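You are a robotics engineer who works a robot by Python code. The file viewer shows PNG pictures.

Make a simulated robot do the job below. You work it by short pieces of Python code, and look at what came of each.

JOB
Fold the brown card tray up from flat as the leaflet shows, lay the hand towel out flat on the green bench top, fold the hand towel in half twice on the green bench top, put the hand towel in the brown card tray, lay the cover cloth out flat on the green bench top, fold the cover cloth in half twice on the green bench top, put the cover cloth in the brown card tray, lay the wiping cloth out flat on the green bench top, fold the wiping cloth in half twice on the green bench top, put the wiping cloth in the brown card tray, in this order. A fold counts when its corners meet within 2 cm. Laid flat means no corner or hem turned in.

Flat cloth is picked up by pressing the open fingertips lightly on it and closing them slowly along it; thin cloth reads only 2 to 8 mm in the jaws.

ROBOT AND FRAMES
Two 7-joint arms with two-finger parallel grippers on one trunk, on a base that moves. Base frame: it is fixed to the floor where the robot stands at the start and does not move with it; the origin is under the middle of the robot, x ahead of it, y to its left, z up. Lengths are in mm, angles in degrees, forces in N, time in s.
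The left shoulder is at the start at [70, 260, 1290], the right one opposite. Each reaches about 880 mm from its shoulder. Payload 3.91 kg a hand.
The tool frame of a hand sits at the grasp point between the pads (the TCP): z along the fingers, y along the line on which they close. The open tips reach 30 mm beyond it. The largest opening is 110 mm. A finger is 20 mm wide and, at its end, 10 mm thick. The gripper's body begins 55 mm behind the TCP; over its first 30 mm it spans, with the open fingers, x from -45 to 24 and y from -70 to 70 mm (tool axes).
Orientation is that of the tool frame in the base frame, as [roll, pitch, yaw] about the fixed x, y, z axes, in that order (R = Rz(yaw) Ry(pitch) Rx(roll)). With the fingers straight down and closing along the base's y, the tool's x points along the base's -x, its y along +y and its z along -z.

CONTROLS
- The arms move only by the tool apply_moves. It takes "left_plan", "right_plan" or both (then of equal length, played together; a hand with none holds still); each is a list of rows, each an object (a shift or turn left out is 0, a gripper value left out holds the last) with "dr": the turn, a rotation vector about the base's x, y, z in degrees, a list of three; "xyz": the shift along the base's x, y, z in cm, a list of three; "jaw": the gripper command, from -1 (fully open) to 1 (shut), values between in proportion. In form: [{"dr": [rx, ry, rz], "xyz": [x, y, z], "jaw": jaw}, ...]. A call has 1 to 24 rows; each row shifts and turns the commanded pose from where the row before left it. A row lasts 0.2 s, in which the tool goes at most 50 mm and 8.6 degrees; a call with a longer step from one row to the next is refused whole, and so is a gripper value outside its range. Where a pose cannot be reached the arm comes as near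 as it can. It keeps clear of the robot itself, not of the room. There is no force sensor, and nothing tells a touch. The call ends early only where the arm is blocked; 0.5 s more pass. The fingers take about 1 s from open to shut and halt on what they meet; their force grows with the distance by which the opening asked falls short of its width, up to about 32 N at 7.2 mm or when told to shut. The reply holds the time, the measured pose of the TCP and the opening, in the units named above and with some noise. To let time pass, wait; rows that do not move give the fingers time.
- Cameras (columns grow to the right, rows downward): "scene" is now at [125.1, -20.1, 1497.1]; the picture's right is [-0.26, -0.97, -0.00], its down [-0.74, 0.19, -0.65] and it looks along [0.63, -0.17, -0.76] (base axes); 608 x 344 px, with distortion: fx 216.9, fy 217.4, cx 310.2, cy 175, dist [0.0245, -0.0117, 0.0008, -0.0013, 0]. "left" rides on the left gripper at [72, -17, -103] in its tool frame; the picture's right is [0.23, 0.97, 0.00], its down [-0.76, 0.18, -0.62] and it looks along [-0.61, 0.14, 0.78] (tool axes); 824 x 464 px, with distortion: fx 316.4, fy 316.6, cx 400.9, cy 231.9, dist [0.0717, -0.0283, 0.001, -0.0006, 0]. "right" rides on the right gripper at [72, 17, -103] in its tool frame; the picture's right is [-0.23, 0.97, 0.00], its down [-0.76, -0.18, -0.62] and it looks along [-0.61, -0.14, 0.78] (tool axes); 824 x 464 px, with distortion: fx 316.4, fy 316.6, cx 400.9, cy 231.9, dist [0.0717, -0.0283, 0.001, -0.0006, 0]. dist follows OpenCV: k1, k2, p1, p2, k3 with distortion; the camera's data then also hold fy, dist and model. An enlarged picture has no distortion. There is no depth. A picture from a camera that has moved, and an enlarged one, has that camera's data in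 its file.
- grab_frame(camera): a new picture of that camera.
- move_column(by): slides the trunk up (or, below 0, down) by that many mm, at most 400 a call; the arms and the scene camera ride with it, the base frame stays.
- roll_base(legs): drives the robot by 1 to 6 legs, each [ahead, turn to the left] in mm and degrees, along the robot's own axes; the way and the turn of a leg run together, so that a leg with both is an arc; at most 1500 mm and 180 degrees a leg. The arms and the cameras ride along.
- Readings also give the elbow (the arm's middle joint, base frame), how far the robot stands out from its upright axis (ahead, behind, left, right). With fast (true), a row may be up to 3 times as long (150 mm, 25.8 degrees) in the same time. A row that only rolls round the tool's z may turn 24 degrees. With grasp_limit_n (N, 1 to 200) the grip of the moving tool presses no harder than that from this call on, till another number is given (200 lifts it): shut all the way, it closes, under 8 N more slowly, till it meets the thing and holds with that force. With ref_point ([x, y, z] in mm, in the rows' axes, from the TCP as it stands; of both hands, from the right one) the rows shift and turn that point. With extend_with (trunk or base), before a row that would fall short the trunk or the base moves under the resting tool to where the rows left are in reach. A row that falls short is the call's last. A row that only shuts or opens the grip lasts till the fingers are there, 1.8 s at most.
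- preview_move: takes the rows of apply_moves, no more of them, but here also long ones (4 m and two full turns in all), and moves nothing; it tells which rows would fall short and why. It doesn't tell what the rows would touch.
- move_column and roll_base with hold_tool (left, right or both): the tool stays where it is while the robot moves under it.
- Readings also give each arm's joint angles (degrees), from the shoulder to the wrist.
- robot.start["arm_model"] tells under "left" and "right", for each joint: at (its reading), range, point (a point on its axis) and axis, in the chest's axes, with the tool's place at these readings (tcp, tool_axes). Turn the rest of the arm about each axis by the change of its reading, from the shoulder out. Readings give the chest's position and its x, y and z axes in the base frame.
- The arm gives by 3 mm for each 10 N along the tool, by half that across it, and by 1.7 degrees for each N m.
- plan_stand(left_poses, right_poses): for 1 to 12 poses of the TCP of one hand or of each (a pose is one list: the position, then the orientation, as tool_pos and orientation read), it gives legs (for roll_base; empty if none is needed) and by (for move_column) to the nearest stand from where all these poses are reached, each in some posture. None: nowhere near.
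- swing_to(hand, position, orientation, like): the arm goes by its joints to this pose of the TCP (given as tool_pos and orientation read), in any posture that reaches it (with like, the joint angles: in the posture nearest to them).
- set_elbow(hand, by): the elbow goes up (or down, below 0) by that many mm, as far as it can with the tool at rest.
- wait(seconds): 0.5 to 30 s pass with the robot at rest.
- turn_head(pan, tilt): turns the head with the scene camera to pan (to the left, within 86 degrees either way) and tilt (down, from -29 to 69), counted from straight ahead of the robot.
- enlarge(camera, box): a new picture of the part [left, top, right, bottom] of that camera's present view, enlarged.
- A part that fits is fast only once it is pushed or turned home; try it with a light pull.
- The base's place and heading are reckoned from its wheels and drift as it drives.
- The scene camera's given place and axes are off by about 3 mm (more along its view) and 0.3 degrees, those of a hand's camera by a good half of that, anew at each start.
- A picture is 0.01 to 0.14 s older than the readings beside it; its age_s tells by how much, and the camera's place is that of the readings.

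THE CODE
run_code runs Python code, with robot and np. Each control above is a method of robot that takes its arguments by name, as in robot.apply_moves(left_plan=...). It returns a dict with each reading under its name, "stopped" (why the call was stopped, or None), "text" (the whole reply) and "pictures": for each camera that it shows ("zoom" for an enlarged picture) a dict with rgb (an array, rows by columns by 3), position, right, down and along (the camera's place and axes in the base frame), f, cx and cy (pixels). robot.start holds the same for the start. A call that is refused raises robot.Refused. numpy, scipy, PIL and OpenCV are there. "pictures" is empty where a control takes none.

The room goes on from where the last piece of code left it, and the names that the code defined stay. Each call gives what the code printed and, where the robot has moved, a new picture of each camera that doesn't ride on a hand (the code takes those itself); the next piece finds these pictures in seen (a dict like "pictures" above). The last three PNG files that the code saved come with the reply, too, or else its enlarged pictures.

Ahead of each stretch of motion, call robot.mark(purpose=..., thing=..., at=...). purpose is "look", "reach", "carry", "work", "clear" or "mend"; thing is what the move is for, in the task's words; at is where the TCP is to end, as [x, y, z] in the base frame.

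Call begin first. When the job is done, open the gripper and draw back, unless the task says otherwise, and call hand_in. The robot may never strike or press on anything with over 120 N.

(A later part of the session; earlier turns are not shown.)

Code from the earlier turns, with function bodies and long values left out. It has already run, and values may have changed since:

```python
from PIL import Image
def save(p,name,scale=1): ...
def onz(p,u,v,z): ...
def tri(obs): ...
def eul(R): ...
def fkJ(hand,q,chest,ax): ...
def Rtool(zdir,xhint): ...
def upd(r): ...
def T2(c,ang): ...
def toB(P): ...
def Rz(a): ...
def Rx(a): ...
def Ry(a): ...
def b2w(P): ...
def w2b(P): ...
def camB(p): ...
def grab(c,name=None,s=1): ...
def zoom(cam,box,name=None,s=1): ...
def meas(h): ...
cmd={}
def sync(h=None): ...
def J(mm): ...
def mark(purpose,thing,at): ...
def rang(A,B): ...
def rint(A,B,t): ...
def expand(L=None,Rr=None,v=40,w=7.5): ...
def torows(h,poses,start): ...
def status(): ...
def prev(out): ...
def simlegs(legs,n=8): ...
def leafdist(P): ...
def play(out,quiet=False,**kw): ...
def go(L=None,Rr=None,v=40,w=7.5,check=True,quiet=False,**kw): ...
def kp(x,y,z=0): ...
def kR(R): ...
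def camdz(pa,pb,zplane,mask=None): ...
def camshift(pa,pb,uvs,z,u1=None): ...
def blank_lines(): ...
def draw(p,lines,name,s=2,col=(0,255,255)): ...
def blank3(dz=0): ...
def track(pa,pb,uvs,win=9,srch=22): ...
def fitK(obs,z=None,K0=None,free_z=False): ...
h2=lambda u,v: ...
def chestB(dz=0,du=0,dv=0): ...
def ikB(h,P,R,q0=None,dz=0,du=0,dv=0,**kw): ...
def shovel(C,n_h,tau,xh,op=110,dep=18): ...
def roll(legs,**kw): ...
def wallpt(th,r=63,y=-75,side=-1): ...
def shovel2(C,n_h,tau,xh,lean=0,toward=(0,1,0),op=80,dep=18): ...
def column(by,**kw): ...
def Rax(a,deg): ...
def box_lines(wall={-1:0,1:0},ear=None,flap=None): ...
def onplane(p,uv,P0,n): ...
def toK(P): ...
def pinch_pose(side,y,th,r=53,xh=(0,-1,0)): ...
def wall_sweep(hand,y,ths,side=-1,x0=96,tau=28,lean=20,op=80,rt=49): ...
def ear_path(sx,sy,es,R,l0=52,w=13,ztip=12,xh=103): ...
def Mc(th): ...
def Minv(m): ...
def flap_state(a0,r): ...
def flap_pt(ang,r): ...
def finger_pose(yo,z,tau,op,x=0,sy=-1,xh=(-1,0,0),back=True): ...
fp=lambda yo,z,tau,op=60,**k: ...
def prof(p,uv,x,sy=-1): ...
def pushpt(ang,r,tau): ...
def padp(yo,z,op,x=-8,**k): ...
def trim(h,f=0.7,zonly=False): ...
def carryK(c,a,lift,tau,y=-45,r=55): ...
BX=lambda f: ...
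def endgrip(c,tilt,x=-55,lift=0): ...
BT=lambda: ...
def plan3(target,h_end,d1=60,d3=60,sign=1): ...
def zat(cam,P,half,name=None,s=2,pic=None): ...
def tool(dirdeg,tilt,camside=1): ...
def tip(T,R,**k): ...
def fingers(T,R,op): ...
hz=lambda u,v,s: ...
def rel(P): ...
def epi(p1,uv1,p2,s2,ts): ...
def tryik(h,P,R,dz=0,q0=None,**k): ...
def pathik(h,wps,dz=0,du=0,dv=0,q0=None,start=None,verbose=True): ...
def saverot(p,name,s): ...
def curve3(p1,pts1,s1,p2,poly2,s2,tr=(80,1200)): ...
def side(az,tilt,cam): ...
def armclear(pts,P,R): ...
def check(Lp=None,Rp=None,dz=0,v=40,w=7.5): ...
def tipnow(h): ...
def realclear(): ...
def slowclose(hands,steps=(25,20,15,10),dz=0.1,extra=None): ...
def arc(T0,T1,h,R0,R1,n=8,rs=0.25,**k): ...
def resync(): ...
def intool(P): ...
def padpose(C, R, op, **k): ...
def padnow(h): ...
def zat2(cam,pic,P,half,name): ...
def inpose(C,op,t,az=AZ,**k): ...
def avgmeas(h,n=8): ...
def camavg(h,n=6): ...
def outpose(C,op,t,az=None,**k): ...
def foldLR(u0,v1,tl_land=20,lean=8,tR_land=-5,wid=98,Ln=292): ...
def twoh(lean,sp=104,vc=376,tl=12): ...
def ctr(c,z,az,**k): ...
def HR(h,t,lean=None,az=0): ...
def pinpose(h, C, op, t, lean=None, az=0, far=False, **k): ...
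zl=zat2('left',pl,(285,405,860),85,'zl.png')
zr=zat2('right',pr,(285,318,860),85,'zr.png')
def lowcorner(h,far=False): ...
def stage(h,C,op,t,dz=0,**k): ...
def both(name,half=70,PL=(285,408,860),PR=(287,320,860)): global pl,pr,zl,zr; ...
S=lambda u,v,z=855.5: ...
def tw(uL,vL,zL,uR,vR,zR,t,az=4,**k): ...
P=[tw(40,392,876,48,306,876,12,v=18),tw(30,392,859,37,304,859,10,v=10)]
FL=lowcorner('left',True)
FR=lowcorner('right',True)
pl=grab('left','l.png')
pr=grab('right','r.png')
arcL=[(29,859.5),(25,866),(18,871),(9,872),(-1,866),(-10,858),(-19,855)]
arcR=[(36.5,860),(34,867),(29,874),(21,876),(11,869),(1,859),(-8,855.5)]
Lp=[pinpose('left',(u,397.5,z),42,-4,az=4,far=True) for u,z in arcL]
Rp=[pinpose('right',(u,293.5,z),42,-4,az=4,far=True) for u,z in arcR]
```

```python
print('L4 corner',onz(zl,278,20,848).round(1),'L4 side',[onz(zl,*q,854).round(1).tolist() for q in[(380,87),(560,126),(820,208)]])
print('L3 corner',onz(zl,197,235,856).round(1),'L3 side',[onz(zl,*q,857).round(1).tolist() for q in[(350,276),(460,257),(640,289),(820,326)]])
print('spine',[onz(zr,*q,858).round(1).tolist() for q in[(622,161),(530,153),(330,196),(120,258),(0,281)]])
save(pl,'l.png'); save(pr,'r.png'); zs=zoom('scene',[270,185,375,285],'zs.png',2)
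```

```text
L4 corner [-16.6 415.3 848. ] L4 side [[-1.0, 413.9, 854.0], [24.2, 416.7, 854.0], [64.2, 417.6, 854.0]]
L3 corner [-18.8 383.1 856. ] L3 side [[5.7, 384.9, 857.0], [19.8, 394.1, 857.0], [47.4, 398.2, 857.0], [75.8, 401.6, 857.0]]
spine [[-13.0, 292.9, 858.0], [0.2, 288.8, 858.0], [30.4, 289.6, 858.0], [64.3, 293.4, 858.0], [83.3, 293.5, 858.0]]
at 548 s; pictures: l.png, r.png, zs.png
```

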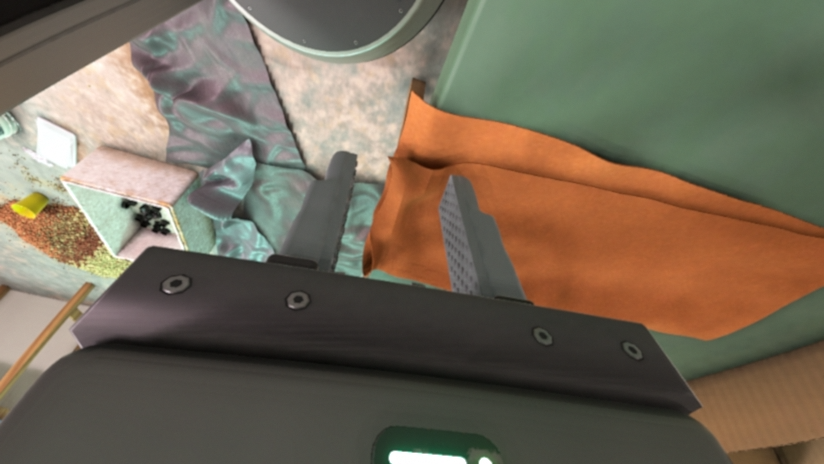

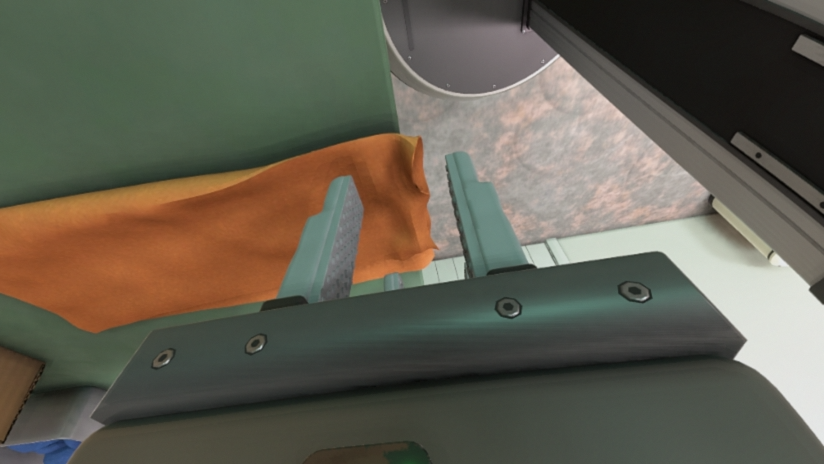

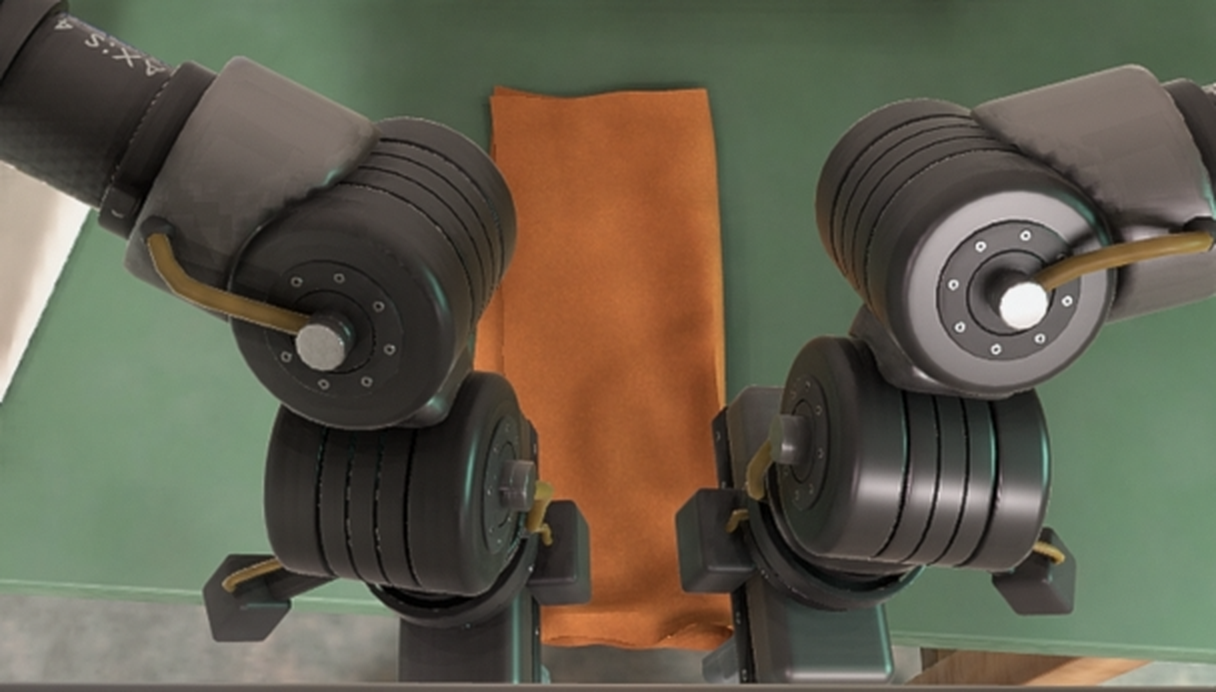

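```python
za=zoom('right',[380,190,480,280],'za.png'); zb=zoom('left',[340,130,460,290],'zb.png')
print('L3 corner',tri([(zl,197,235),(pr,437,250)]),'spine end',tri([(zr,622,161),(pl,368,275)]))
S=lambda u,v,z=855.5:onz(zs,*hz(u,v,2),z).round(1)
print('far',S(496,87,854),S(491,97,856),S(707,89,858),'side',S(478,335,853),S(500,335,856),S(723,335,858))
```

```text
L3 corner (array([-17.4, 385.9, 859.7]), [1.5, 1.5]) spine end (array([ -9.9, 287.1, 867.3]), [2.4, 2.4])
far [271.6 414.3 854. ] [264.2 416.7 856. ] [273.6 295.  858. ] side [128.5 416.  853. ] [128.  404.6 856. ] [132.4 290.  858. ]
at 548 s; pictures: za.png, zb.png
```

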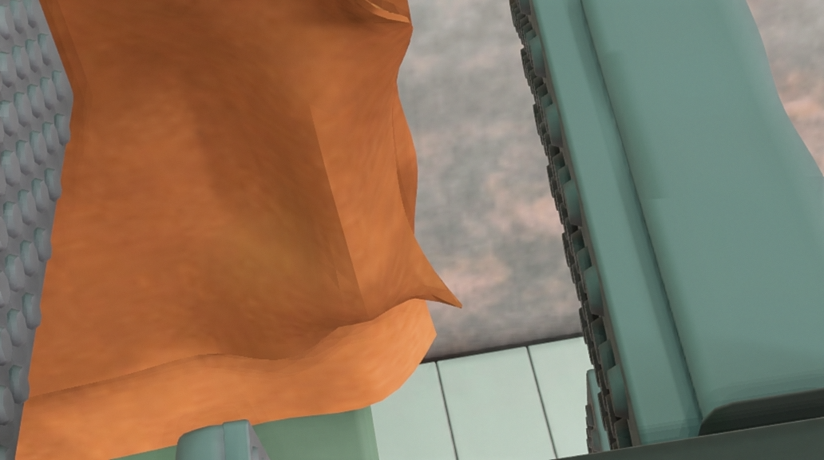

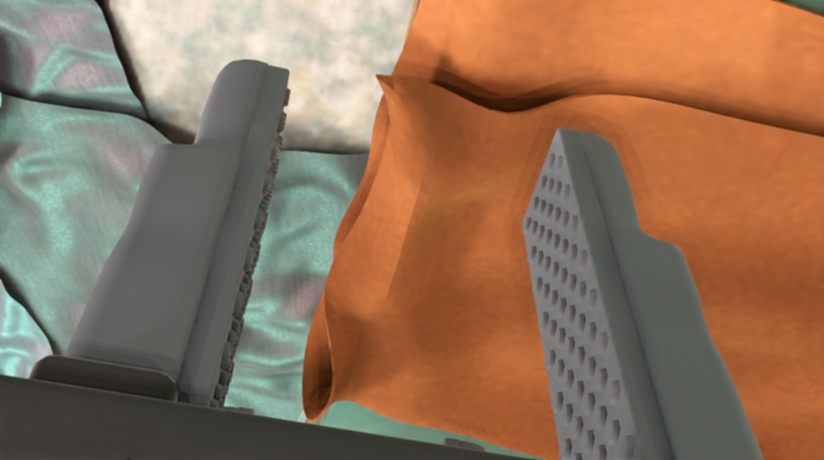

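```python
zc=zoom('scene',[305,262,345,284],'zc.png',2)
print(zs['position'],pl['position'])
```

```text
[-121.8  382.1 1623. ] [-24.9 482.5 990.3]
at 548 s; pictures: zc.png
```

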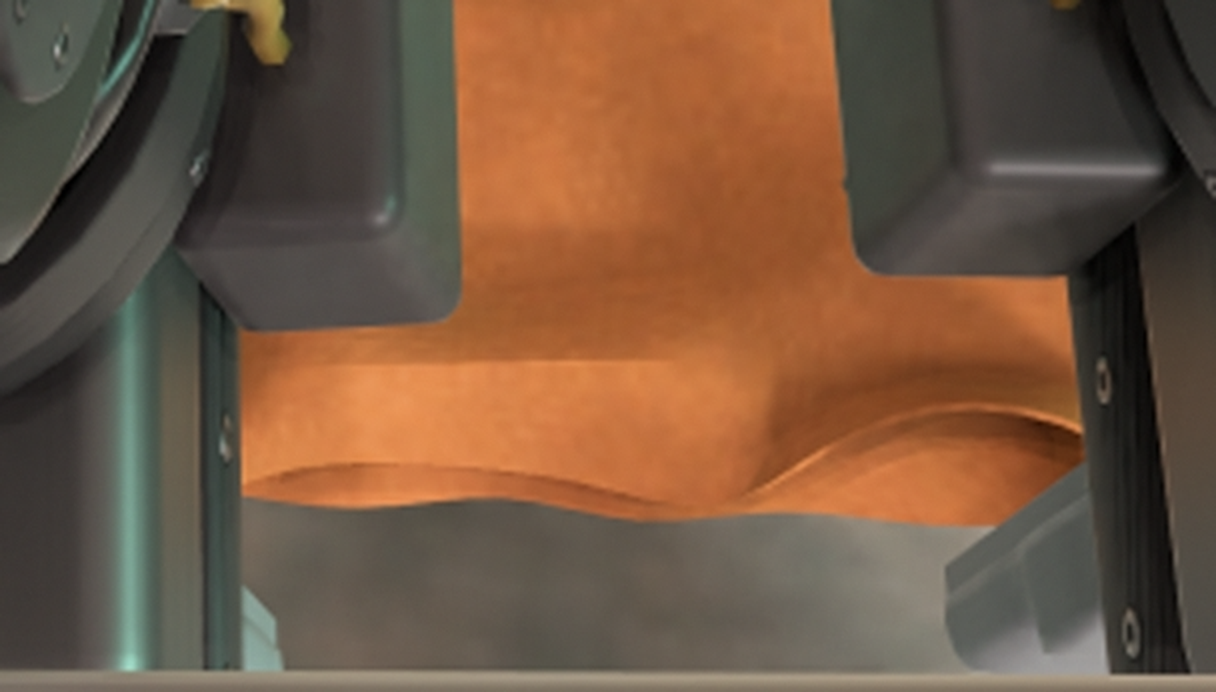

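```python
print('L3 hem'); _=curve3(zc,[(260,490),(330,468),(400,463),(520,472),(640,495)],2,zr if False else za,[(462,307),(435,265),(414,232),(400,170),(393,115),(400,70)],1,tr=(700,830))
print('L4 hem'); _=curve3(zc,[(260,498),(370,508),(500,498),(620,517)],2,za,[(437,335),(425,290),(414,232),(417,170),(408,120),(398,80)],1,tr=(700,830))
print('crease'); _=curve3(zc,[(330,364),(480,362),(650,360)],2,za,[(365,315),(340,215),(313,115)],1,tr=(700,830))
print('L3 hem L'); _=curve3(zc,[(260,490),(330,468),(400,463),(520,472),(640,495)],2,zb,[(378,76),(387,95),(382,150),(362,205),(337,245),(326,300)],1,tr=(700,830))
print('crease L'); _=curve3(zc,[(330,364),(480,362),(650,360)],2,zb,[(425,150),(410,215),(388,297)],1,tr=(700,830))
print('arch',tri([(zb,505,111),(za,330,328)]),tri([(zb,505,111),(za,280,359)]))
```

```text
L3 hem
(260, 490) [-13.  375.8 839. ] 0.3
(330, 468) [-14.4 368.8 866.2] 0.3
(400, 463) [-14.9 361.7 875.4] 0.1
(520, 472) [-12.3 348.4 855. ] 0.3
(640, 495) [-14.8 336.1 861.3] 18.7
L4 hem
(260, 498) [-14.6 375.8 844.9] 0.7
(370, 508) [-14.5 363.9 841. ] 0.3
(500, 498) [-14.1 350.3 849.6] 6.0
(620, 517) [-16.8 338.1 859.9] 39.0
crease
(330, 364) [ -3.7 369.  862.2] 0.6
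(480, 362) [ -2.7 353.1 861.3] 0.5
(650, 360) [ -2.6 335.5 867.3] 6.0
L3 hem L
(260, 490) [-15.2 376.  854.9] 0.3
(330, 468) [-14.4 368.8 866.7] 0.1
(400, 463) [-17.2 362.2 891.7] 0.3
(520, 472) [-16.1 349.6 881.7] 1.9
(640, 495) [-15.6 336.4 866.8] 0.1
crease L
(330, 364) [ -7.3 369.4 885.4] 0.1
(480, 362) [ -5.3 353.8 878.1] 0.4
(650, 360) [ -2.2 335.3 864.8] 2.7
arch (array([  2.6, 386.6, 859.8]), [1.8, 1.8]) (array([  6.3, 387.9, 861.7]), [2.2, 2.2])
at 548 s; pictures: none, as the robot has not moved
```

```python
def fst(C,op,t,dz=0,**k): return pinpose('left',np.array(C,float)+[0,0,7*np.sin(np.radians(max(-t,0)))+dz],op,t,lean=4,az=2,far=True,**k)
CF=np.array([15.5,386.5,851.0])
Lp=[dict(d=[0,0,6]),fst(CF,39,-8,22,v=15),fst(CF,39,-8,22)]+[fst(CF,39,-8,v=8)]
Rp=[dict(d=[0,-5,20]),pinpose('right',(150,290,900),38,-1,lean=8,az=2),pinpose('right',(238,303,885),38,-1,lean=8,az=2),None]
mark('mend','cover cloth top corner',fst(CF,39,-8)['p'])
check(Lp,Rp)
go(Lp,Rp,quiet=True); status(); print(lowcorner('left',True),lowcorner('left'))
pl=grab('left'); z0=zat2('left',pl,(0,385,858),70,None)
go([fst(CF,34,-9),fst(CF,29,-10.5),fst(CF,24,-12,n=2)],None,quiet=True,check=False); print(lowcorner('left',True),lowcorner('left'))
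pl=grab('left'); z1=zat2('left',pl,(0,385,858),70,None)
Image.fromarray(np.hstack([z0['rgb'],z1['rgb']])).save('m.png'); zs=zoom('scene',[270,185,375,285],'zs.png',2)
```

```text
left rows 12 err 0 margin 14 leaf 55 shelf 540 bodyz 928 q [56, -2, -113, 98, -68, -30, 97] elb [ 123.  613. 1203.]
right rows 12 err 0 margin 18 leaf 306 shelf 153 bodyz 966 q [66, 14, -100, 76, -62, -14, 59] elb [ 180.   71. 1267.]
every row is in reach
left at [  3.4 377.4 885.1] err [ 2.8 -1.9  0.2] ang 0.6 open 39.2 q [58, -3, -116, 99, -65, -29, 99] elb [ 132.  607. 1213.]
right at [256.5 307.3 916.1] err [-0.9 -1.1  0.5] ang 0.3 open 38.2 q [66, 14, -101, 77, -61, -14, 60] elb [ 182.   73. 1272.]
[ 18.5 384.6 852.2] [-20.3 383.4 857.4]
[ 17.  384.5 853.9] [ -8.3 383.9 859.3]
at 553 s; pictures: scene, m.png, zs.png
```

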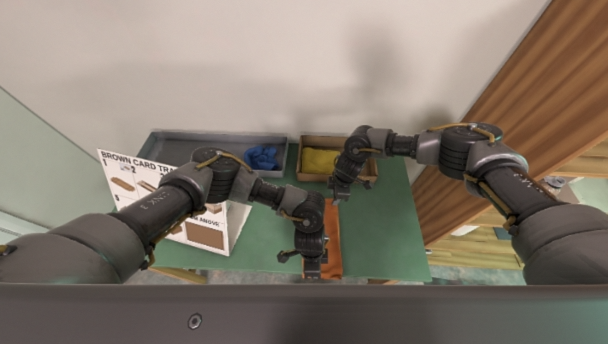

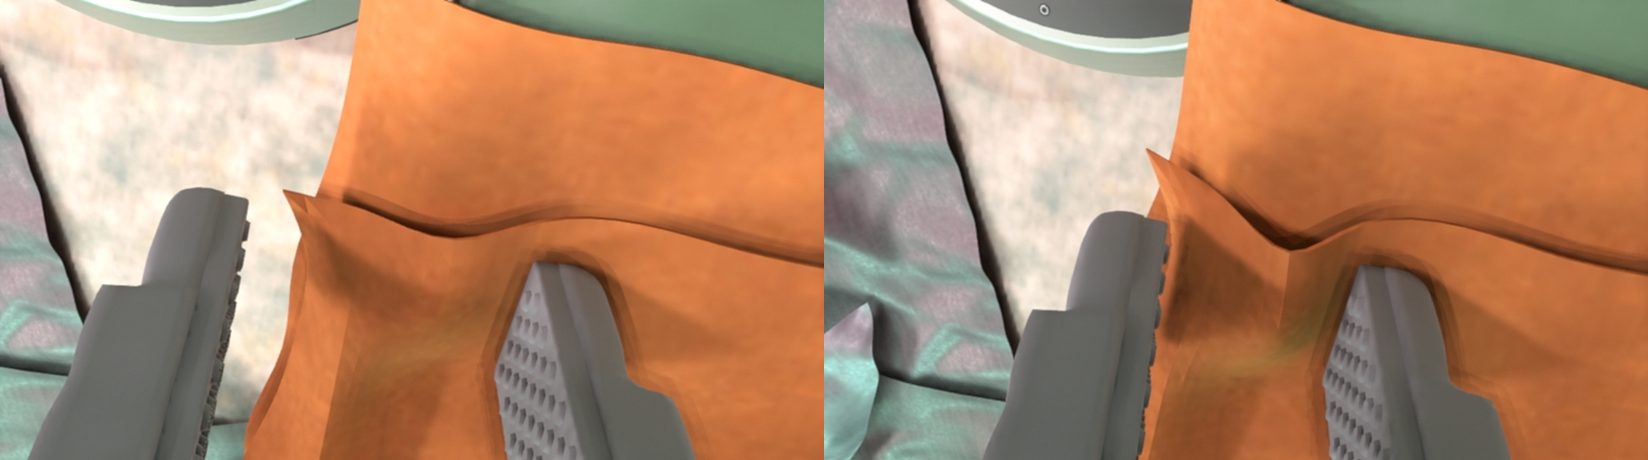

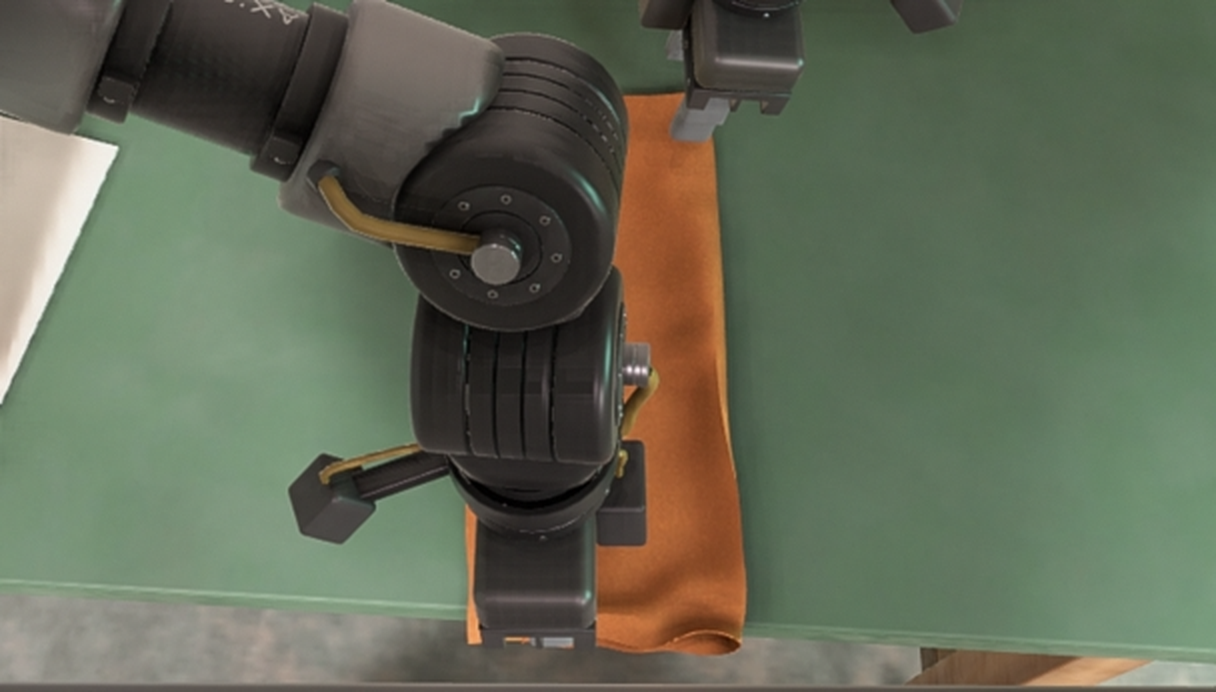

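```python
go([fst(CF,19,-12,0.5),fst(CF,14,-11,2),fst(CF+[-2,0,0],9,-9,3.5),fst(CF+[-4,0,0],3,-7,4.5,j=1,n=3)],None,quiet=True,check=False); status(); print(lowcorner('left',True),lowcorner('left'))
pl=grab('left'); z0=zat2('left',pl,(8,385,858),70,None)
TL=tipnow('left'); print(TL)
go([dict(d=[2,0,16],v=10)],None,quiet=True)
pl=grab('left'); z1=zat2('left',pl,(8,385,865),80,None)
Image.fromarray(np.hstack([z0['rgb'],z1['rgb']])).save('m.png'); save(pl,'l.png')
```

```text
left at [ 15.3 378.3 885.6] err [ 1.4 -1.4 -1.3] ang 0.5 open 2.5 q [58, -2, -115, 97, -65, -28, 97] elb [ 131.  611. 1219.]
right at [256.8 307.3 916.3] err [-0.6 -1.2  0.7] ang 0.3 open 38.2 q [66, 14, -101, 77, -61, -14, 60] elb [ 182.   71. 1271.]
[ 12.4 385.1 855.1] [  9.9 385.  855.5]
[ 10.3 377.5 857.2]
at 555 s; pictures: scene, m.png, l.png
```

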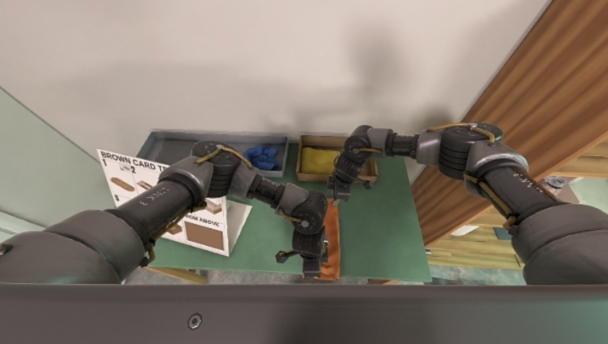

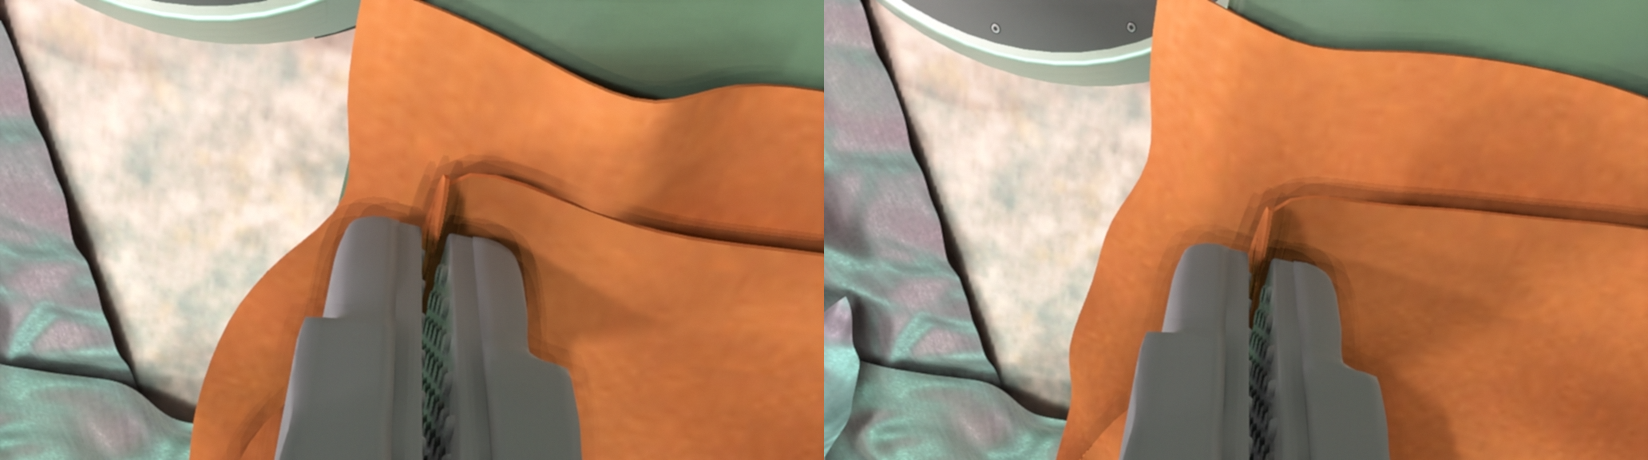

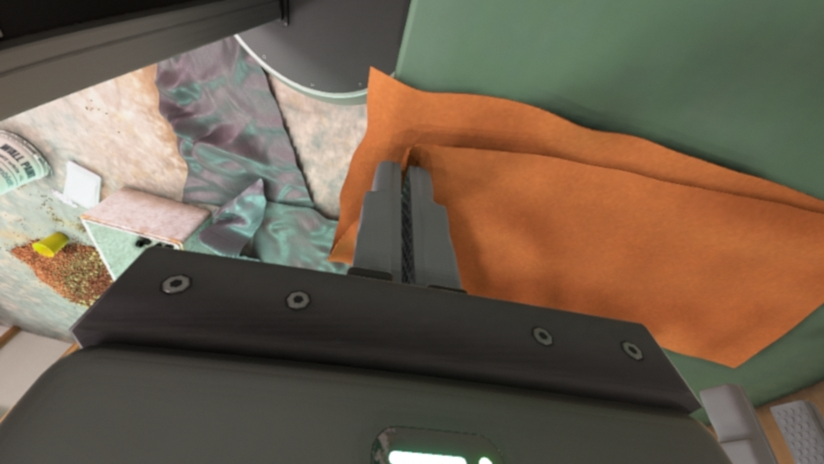

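```python
RLk=HR('left',-4,lean=4,az=2)
go([tip((17,374,905),RLk,v=20),tip((23,374,932),RLk,v=15)],None,quiet=True); status()
pl=grab('left','l.png'); pr=grab('right','r.png'); zs=zoom('scene',[270,185,375,285],'zs.png',2)
```

```text
left at [ 27.  375.1 961.6] err [ 2.  -1.1 -0.3] ang 0.2 open 2.5 q [69, -6, -114, 110, -70, -25, 113] elb [ 164.  588. 1281.]
right at [256.8 307.4 916.1] err [-0.5 -1.   0.5] ang 0.3 open 38.2 q [66, 14, -101, 77, -61, -14, 60] elb [ 182.   71. 1271.]
at 556 s; pictures: scene, l.png, r.png, zs.png
```

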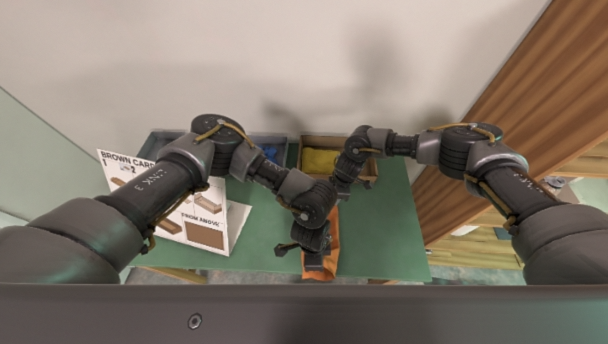

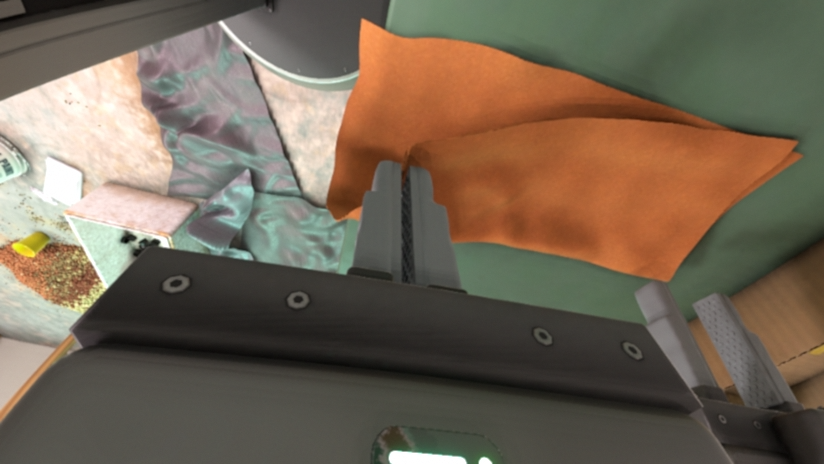

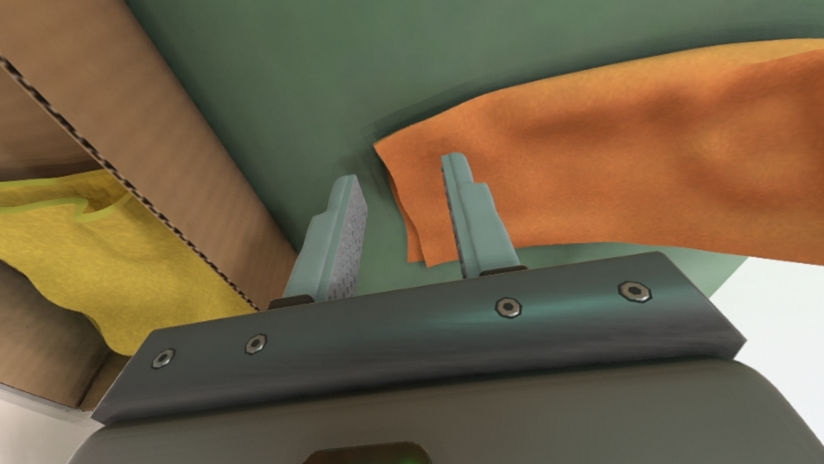

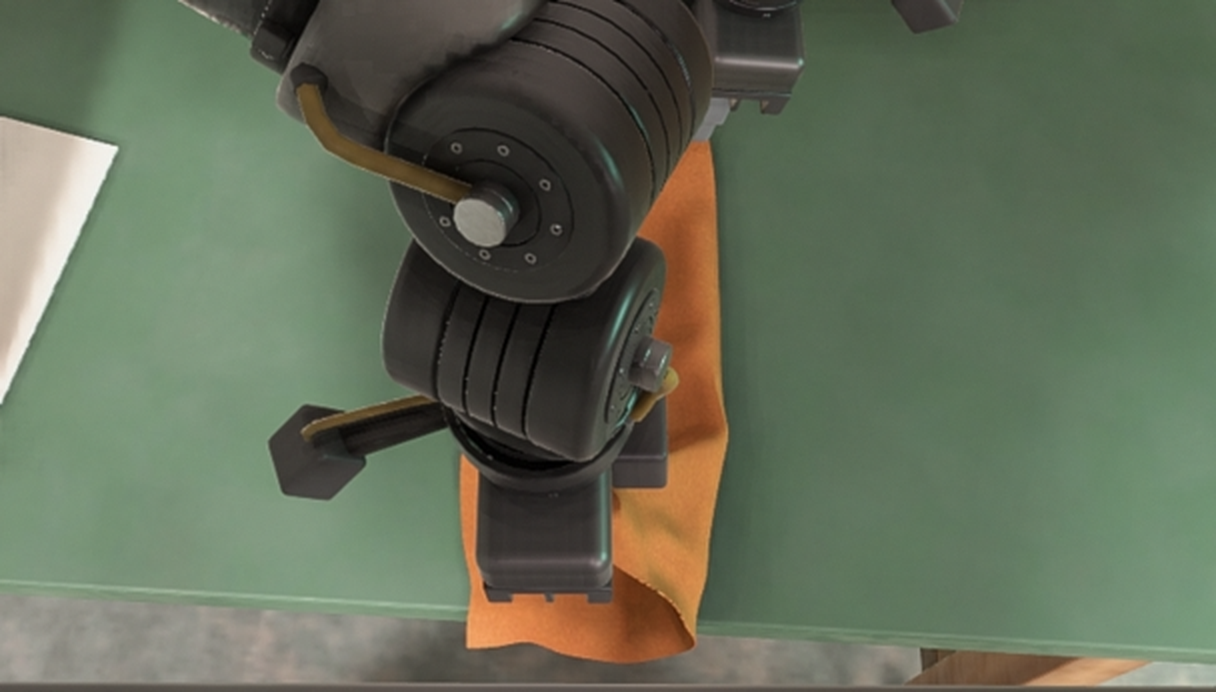

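```python
S=lambda u,v,z=855.5:onz(zs,*hz(u,v,2),z).round(1)
print('L4',S(467,648,850),tri([(zs,*hz(467,648,2)),(pl,362,20)]),'spine end',S(696,645,860),'spine',S(727,440,858),S(716,200,858),'L4 side',S(468,560,853),S(460,480,853))
print('far L1',onz(pl,802,156,853).round(1),'L2',onz(pl,797,141,856).round(1),'spine',onz(pl,668,281,857).round(1))
print('R: L1',onz(pr,408,262,856).round(1),'L2',onz(pr,427,267,858).round(1),'spine',onz(pr,373,145,859).round(1))
print('tri L1',tri([(pl,802,156),(pr,408,262)]),'L2',tri([(pl,797,141),(pr,427,267)]))
print('L4 side',[onz(pl,*q,853).round(1).tolist() for q in[(400,37),(480,45),(560,70),(650,100)]])
```

```text
L4 [-18.6 412.4 850. ] (array([-17.7, 412.4, 844.7]), [0.3, 0.3]) spine end [-14.  306.7 860. ] spine [ 79.8 289.4 858. ] [206.9 291.6 858. ] L4 side [ 19.4 414.3 853. ] [ 56.  420.6 853. ]
far L1 [265.8 415.3 853. ] L2 [250.1 422.5 856. ] spine [276.4 295.8 857. ]
R: L1 [268.3 417.2 856. ] L2 [254.6 424.5 858. ] spine [269.3 310.8 859. ]
tri L1 (array([267. , 416.3, 854.5]), [2.2, 2.2]) L2 (array([253. , 423.4, 856.4]), [2.5, 2.5])
L4 side [[5.7, 411.9, 853.0], [49.8, 420.1, 853.0], [98.2, 420.2, 853.0], [155.8, 419.0, 853.0]]
at 556 s; pictures: none, as the robot has not moved
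```

```python
go([tip((20,390,897),RLk,v=18),tip((15,401,863),RLk,v=12)],None,quiet=True); status()
pl=grab('left','l.png'); zs=zoom('scene',[270,185,375,285],'zs.png',2); z0=zat2('left',pl,(15,405,858),80,'zl.png')
```

```text
left at [ 17.9 402.1 890.6] err [ 0.9 -1.1 -2.3] ang 0.2 open 2.5 q [62, -1, -120, 103, -62, -31, 101] elb [ 144.  621. 1234.]
right at [256.9 307.7 916.1] err [-0.5 -0.7  0.5] ang 0.3 open 38.2 q [66, 14, -101, 77, -61, -14, 60] elb [ 184.   70. 1270.]
at 558 s; pictures: scene, l.png, zs.png, zl.png
```

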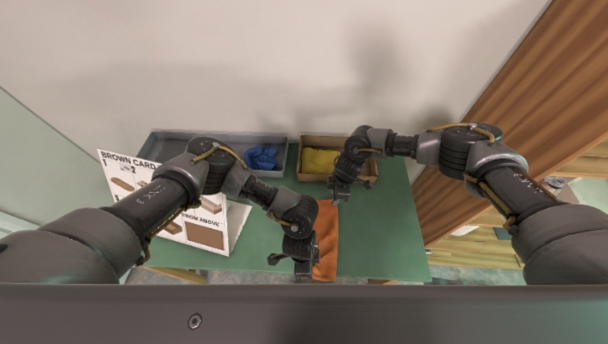

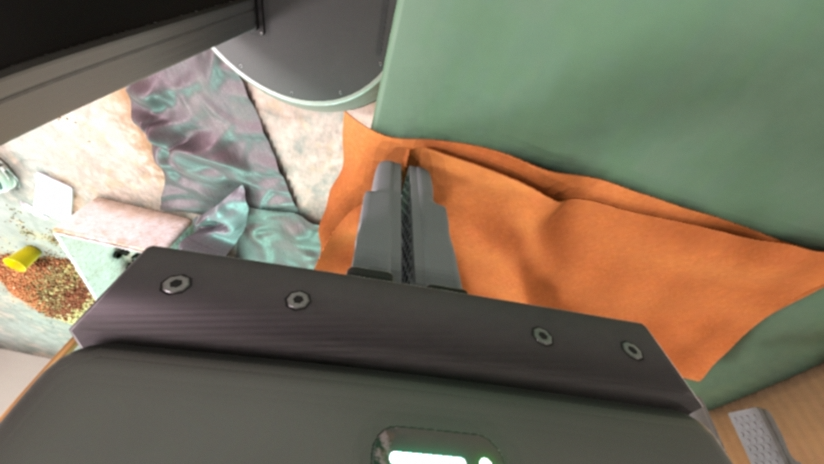

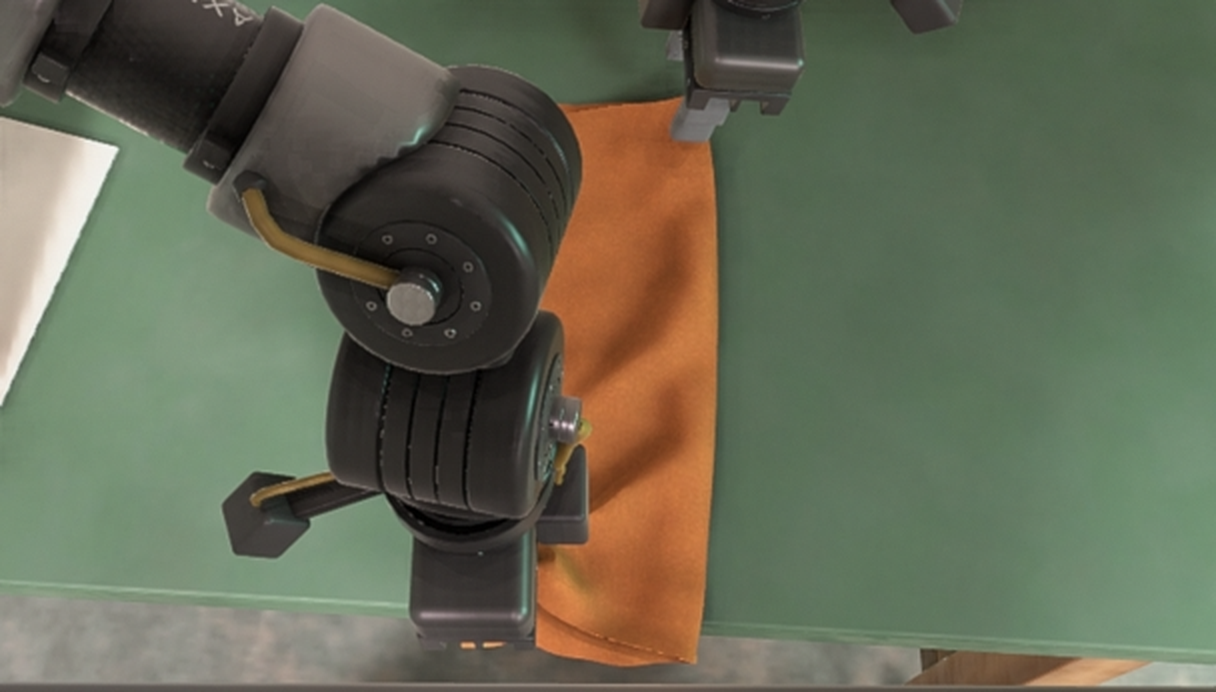

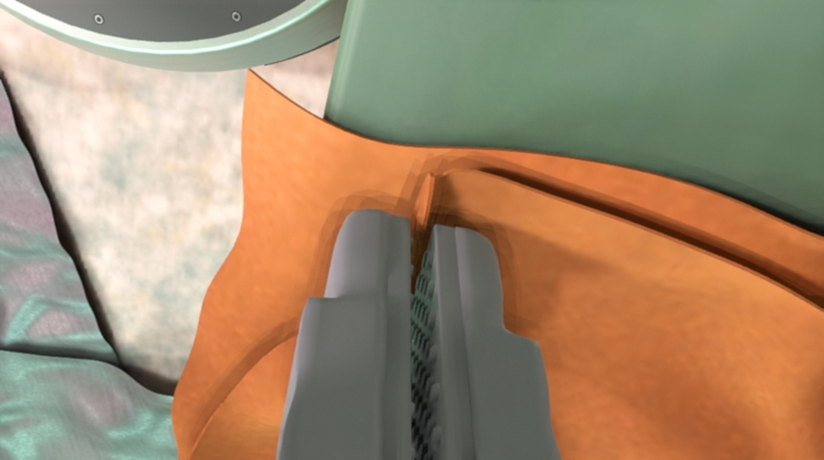

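```python
zc=zoom('scene',[305,258,345,284],'zc.png',2); zb=zoom('left',[280,100,460,290],'zb.png')
print('L4 corner',onz(z0,250,69,845).round(1),'L4 side',[onz(z0,*q,853).round(1).tolist() for q in[(400,145),(560,155),(700,185)]],'L3 side',[onz(z0,*q,862).round(1).tolist() for q in[(436,174),(480,168),(650,225),(820,308)]])
```

```text
L4 corner [-16.5 417.5 845. ] L4 side [[9.6, 416.0, 853.0], [34.0, 421.7, 853.0], [56.7, 423.4, 853.0]] L3 side [[15.7, 417.5, 862.0], [21.7, 420.3, 862.0], [49.3, 419.0, 862.0], [81.1, 413.3, 862.0]]
at 558 s; pictures: zc.png, zb.png
```

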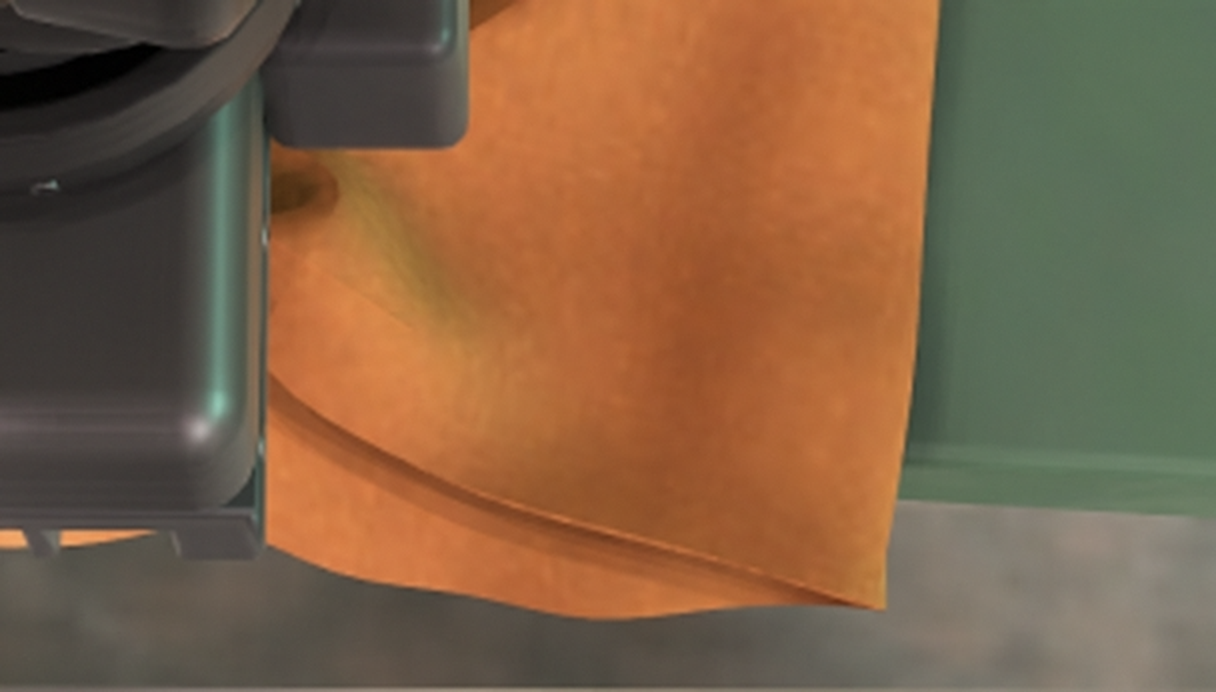

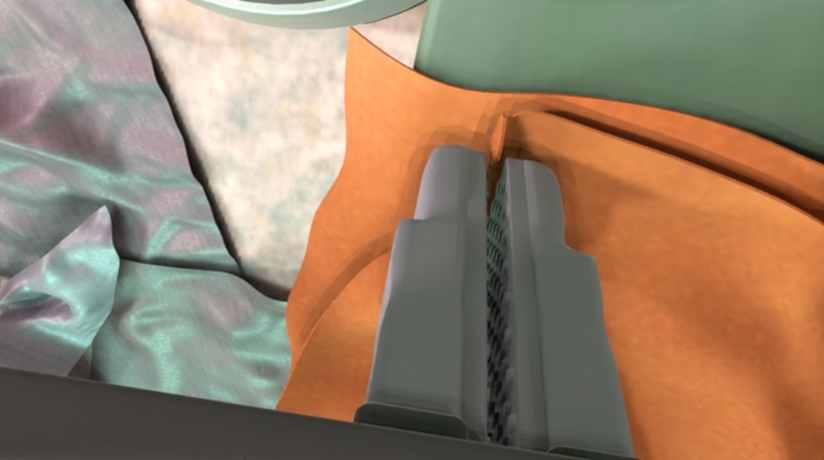

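```python
F=lowcorner('left',True); print(F); F=np.array([17.5,411.0,857.5])
def fp(F,op,t,**k): return pinpose('left',F,op,t,lean=4,az=2,far=True,**k)
mark('work','cover cloth top corner',cmd['left'][0]+[-30,0,10])
go([fp(F,12,-4),fp(F,22,-4),fp(F,34,-4),fp(F+[-2,0,3],44,-4),fp(F+[-6,0,9],44,-4),fp(F+[-13,0,13],44,-4),fp(F+[-22,0,12],44,-4)],None,quiet=True); status()
pl=grab('left','l.png'); z0=zat2('left',pl,(0,405,858),80,'zl.png'); zs=zoom('scene',[270,185,375,285],'zs.png',2)
```

```text
[ 16.8 408.9 860. ]
left at [-22.5 402.4 900.5] err [ 1.6 -1.1 -1. ] ang 0.2 open 43.8 q [60, -3, -121, 109, -66, -35, 110] elb [ 137.  607. 1228.]
right at [256.7 307.4 916.2] err [-0.6 -1.1  0.6] ang 0.3 open 38.2 q [66, 14, -101, 77, -61, -14, 60] elb [ 184.   70. 1270.]
at 560 s; pictures: scene, l.png, zl.png, zs.png
```

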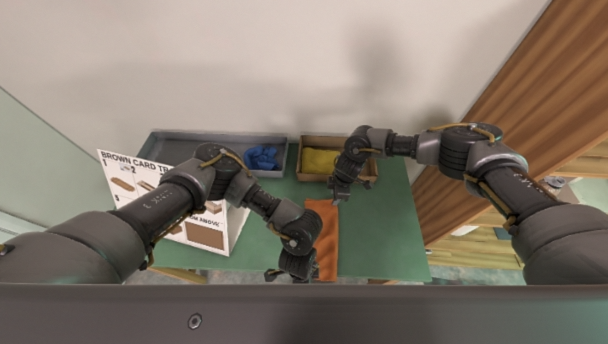

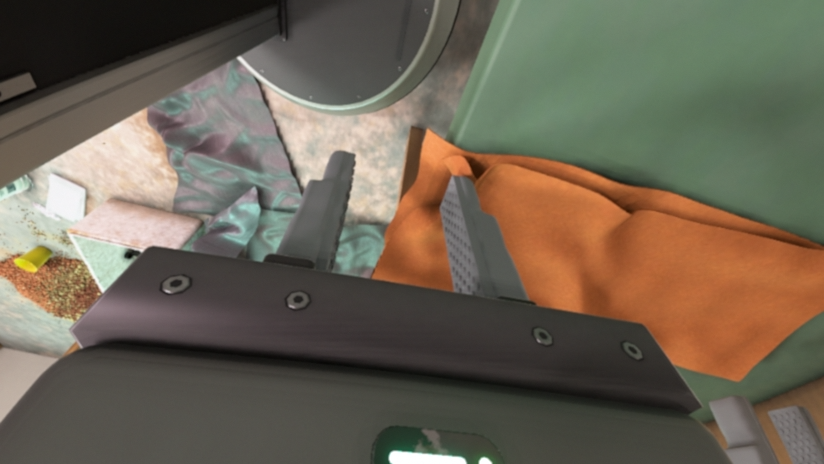

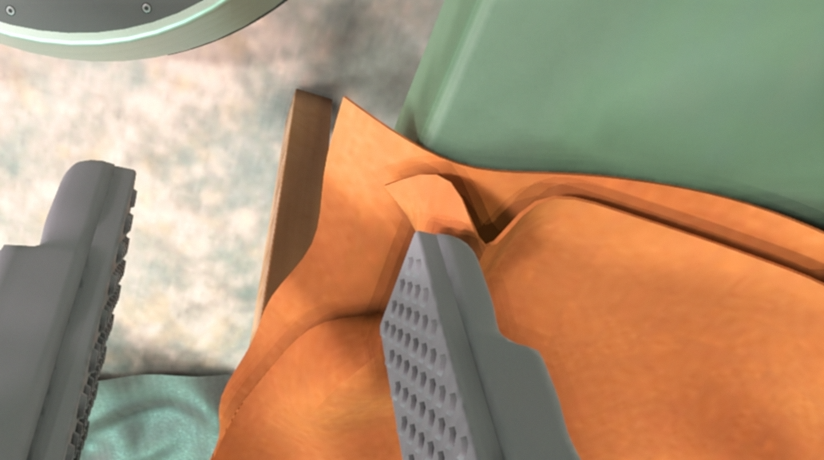

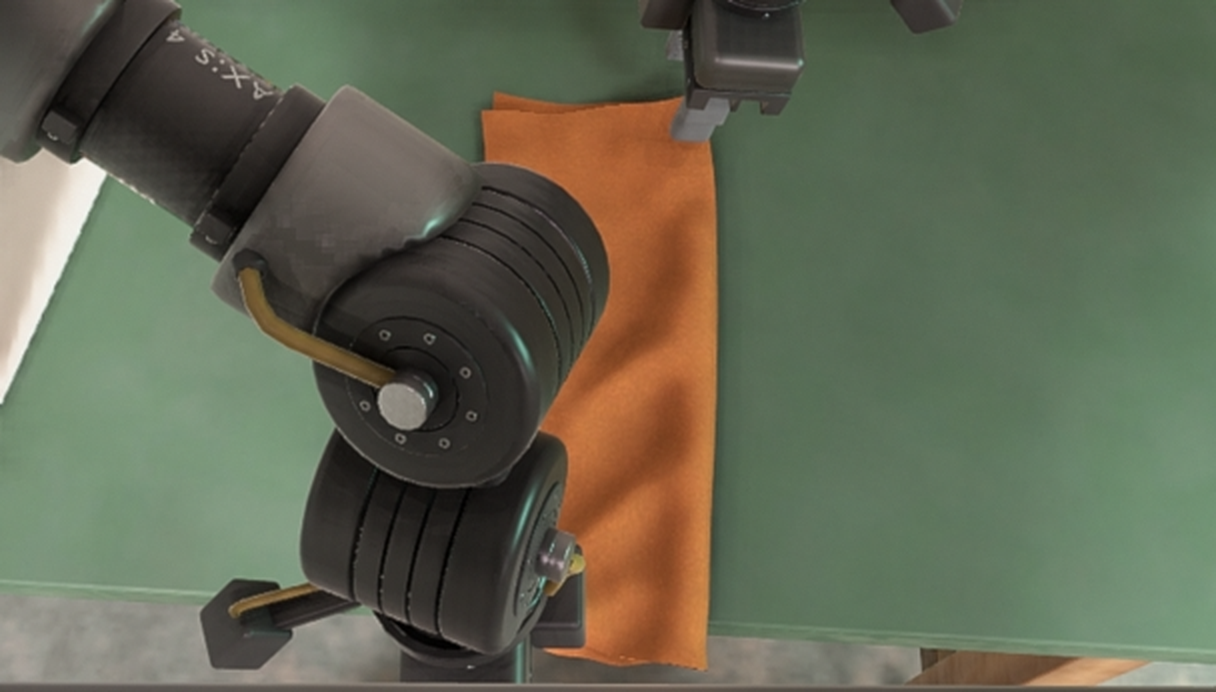

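```python
print('kink',onz(z0,487,243,866).round(1),'corner',onz(z0,386,184,858).round(1))
D=np.array([4.5,417.5,851.3])
Lp=[fp(D+[-3,-2,27],44,-4,v=15),fp(D+[0,0,15],44,-4),fp(D,44,-4,v=6),fp(D+[0,0,30],44,-4,v=16)]
go(Lp,None,quiet=True)
pl=grab('left'); z0=zat2('left',pl,(0,410,858),70,'z0.png')
LEAN=9
CL=np.array([231,412.0,850.3]); CR=np.array([237,309.0,850.3])
Lp=[pinpose('left',CL+[0,0,30],39,-1.5)]; Rp=[pinpose('right',CR+[0,0,30],37,-1.5)]
mark('reach','cover cloth far end',pinpose('left',CL,39,-1.5)['p'])
check(Lp,Rp); go(Lp,Rp,quiet=True); status()
_=both('m.png',half=75,PL=(250,410,856),PR=(255,310,856)); zs=zoom('scene',[270,185,375,285],'zs.png',2)
```

```text
kink [ 10.1 410.2 866. ] corner [ -7.6 411.3 858. ]
left rows 7 err 0 margin 18 leaf 76 shelf 556 bodyz 960 q [67, 3, -104, 67, -60, -10, 60] elb [ 162.  641. 1268.]
right rows 7 err 0 margin 22 leaf 301 shelf 196 bodyz 960 q [64, 14, -98, 75, -62, -15, 59] elb [ 177.   71. 1259.]
every row is in reach
left at [252.9 405.  908.7] err [ 1.6 -2.7 -2.1] ang 0.1 open 39.2 q [71, 0, -114, 67, -53, -4, 65] elb [ 172.  629. 1292.]
right at [255.1 313.3 908.9] err [-1.2  0.  -2. ] ang 0.4 open 37.0 q [65, 14, -101, 76, -60, -14, 60] elb [ 179.   76. 1266.]
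at 564 s; pictures: scene, z0.png, m.png, zs.png
```

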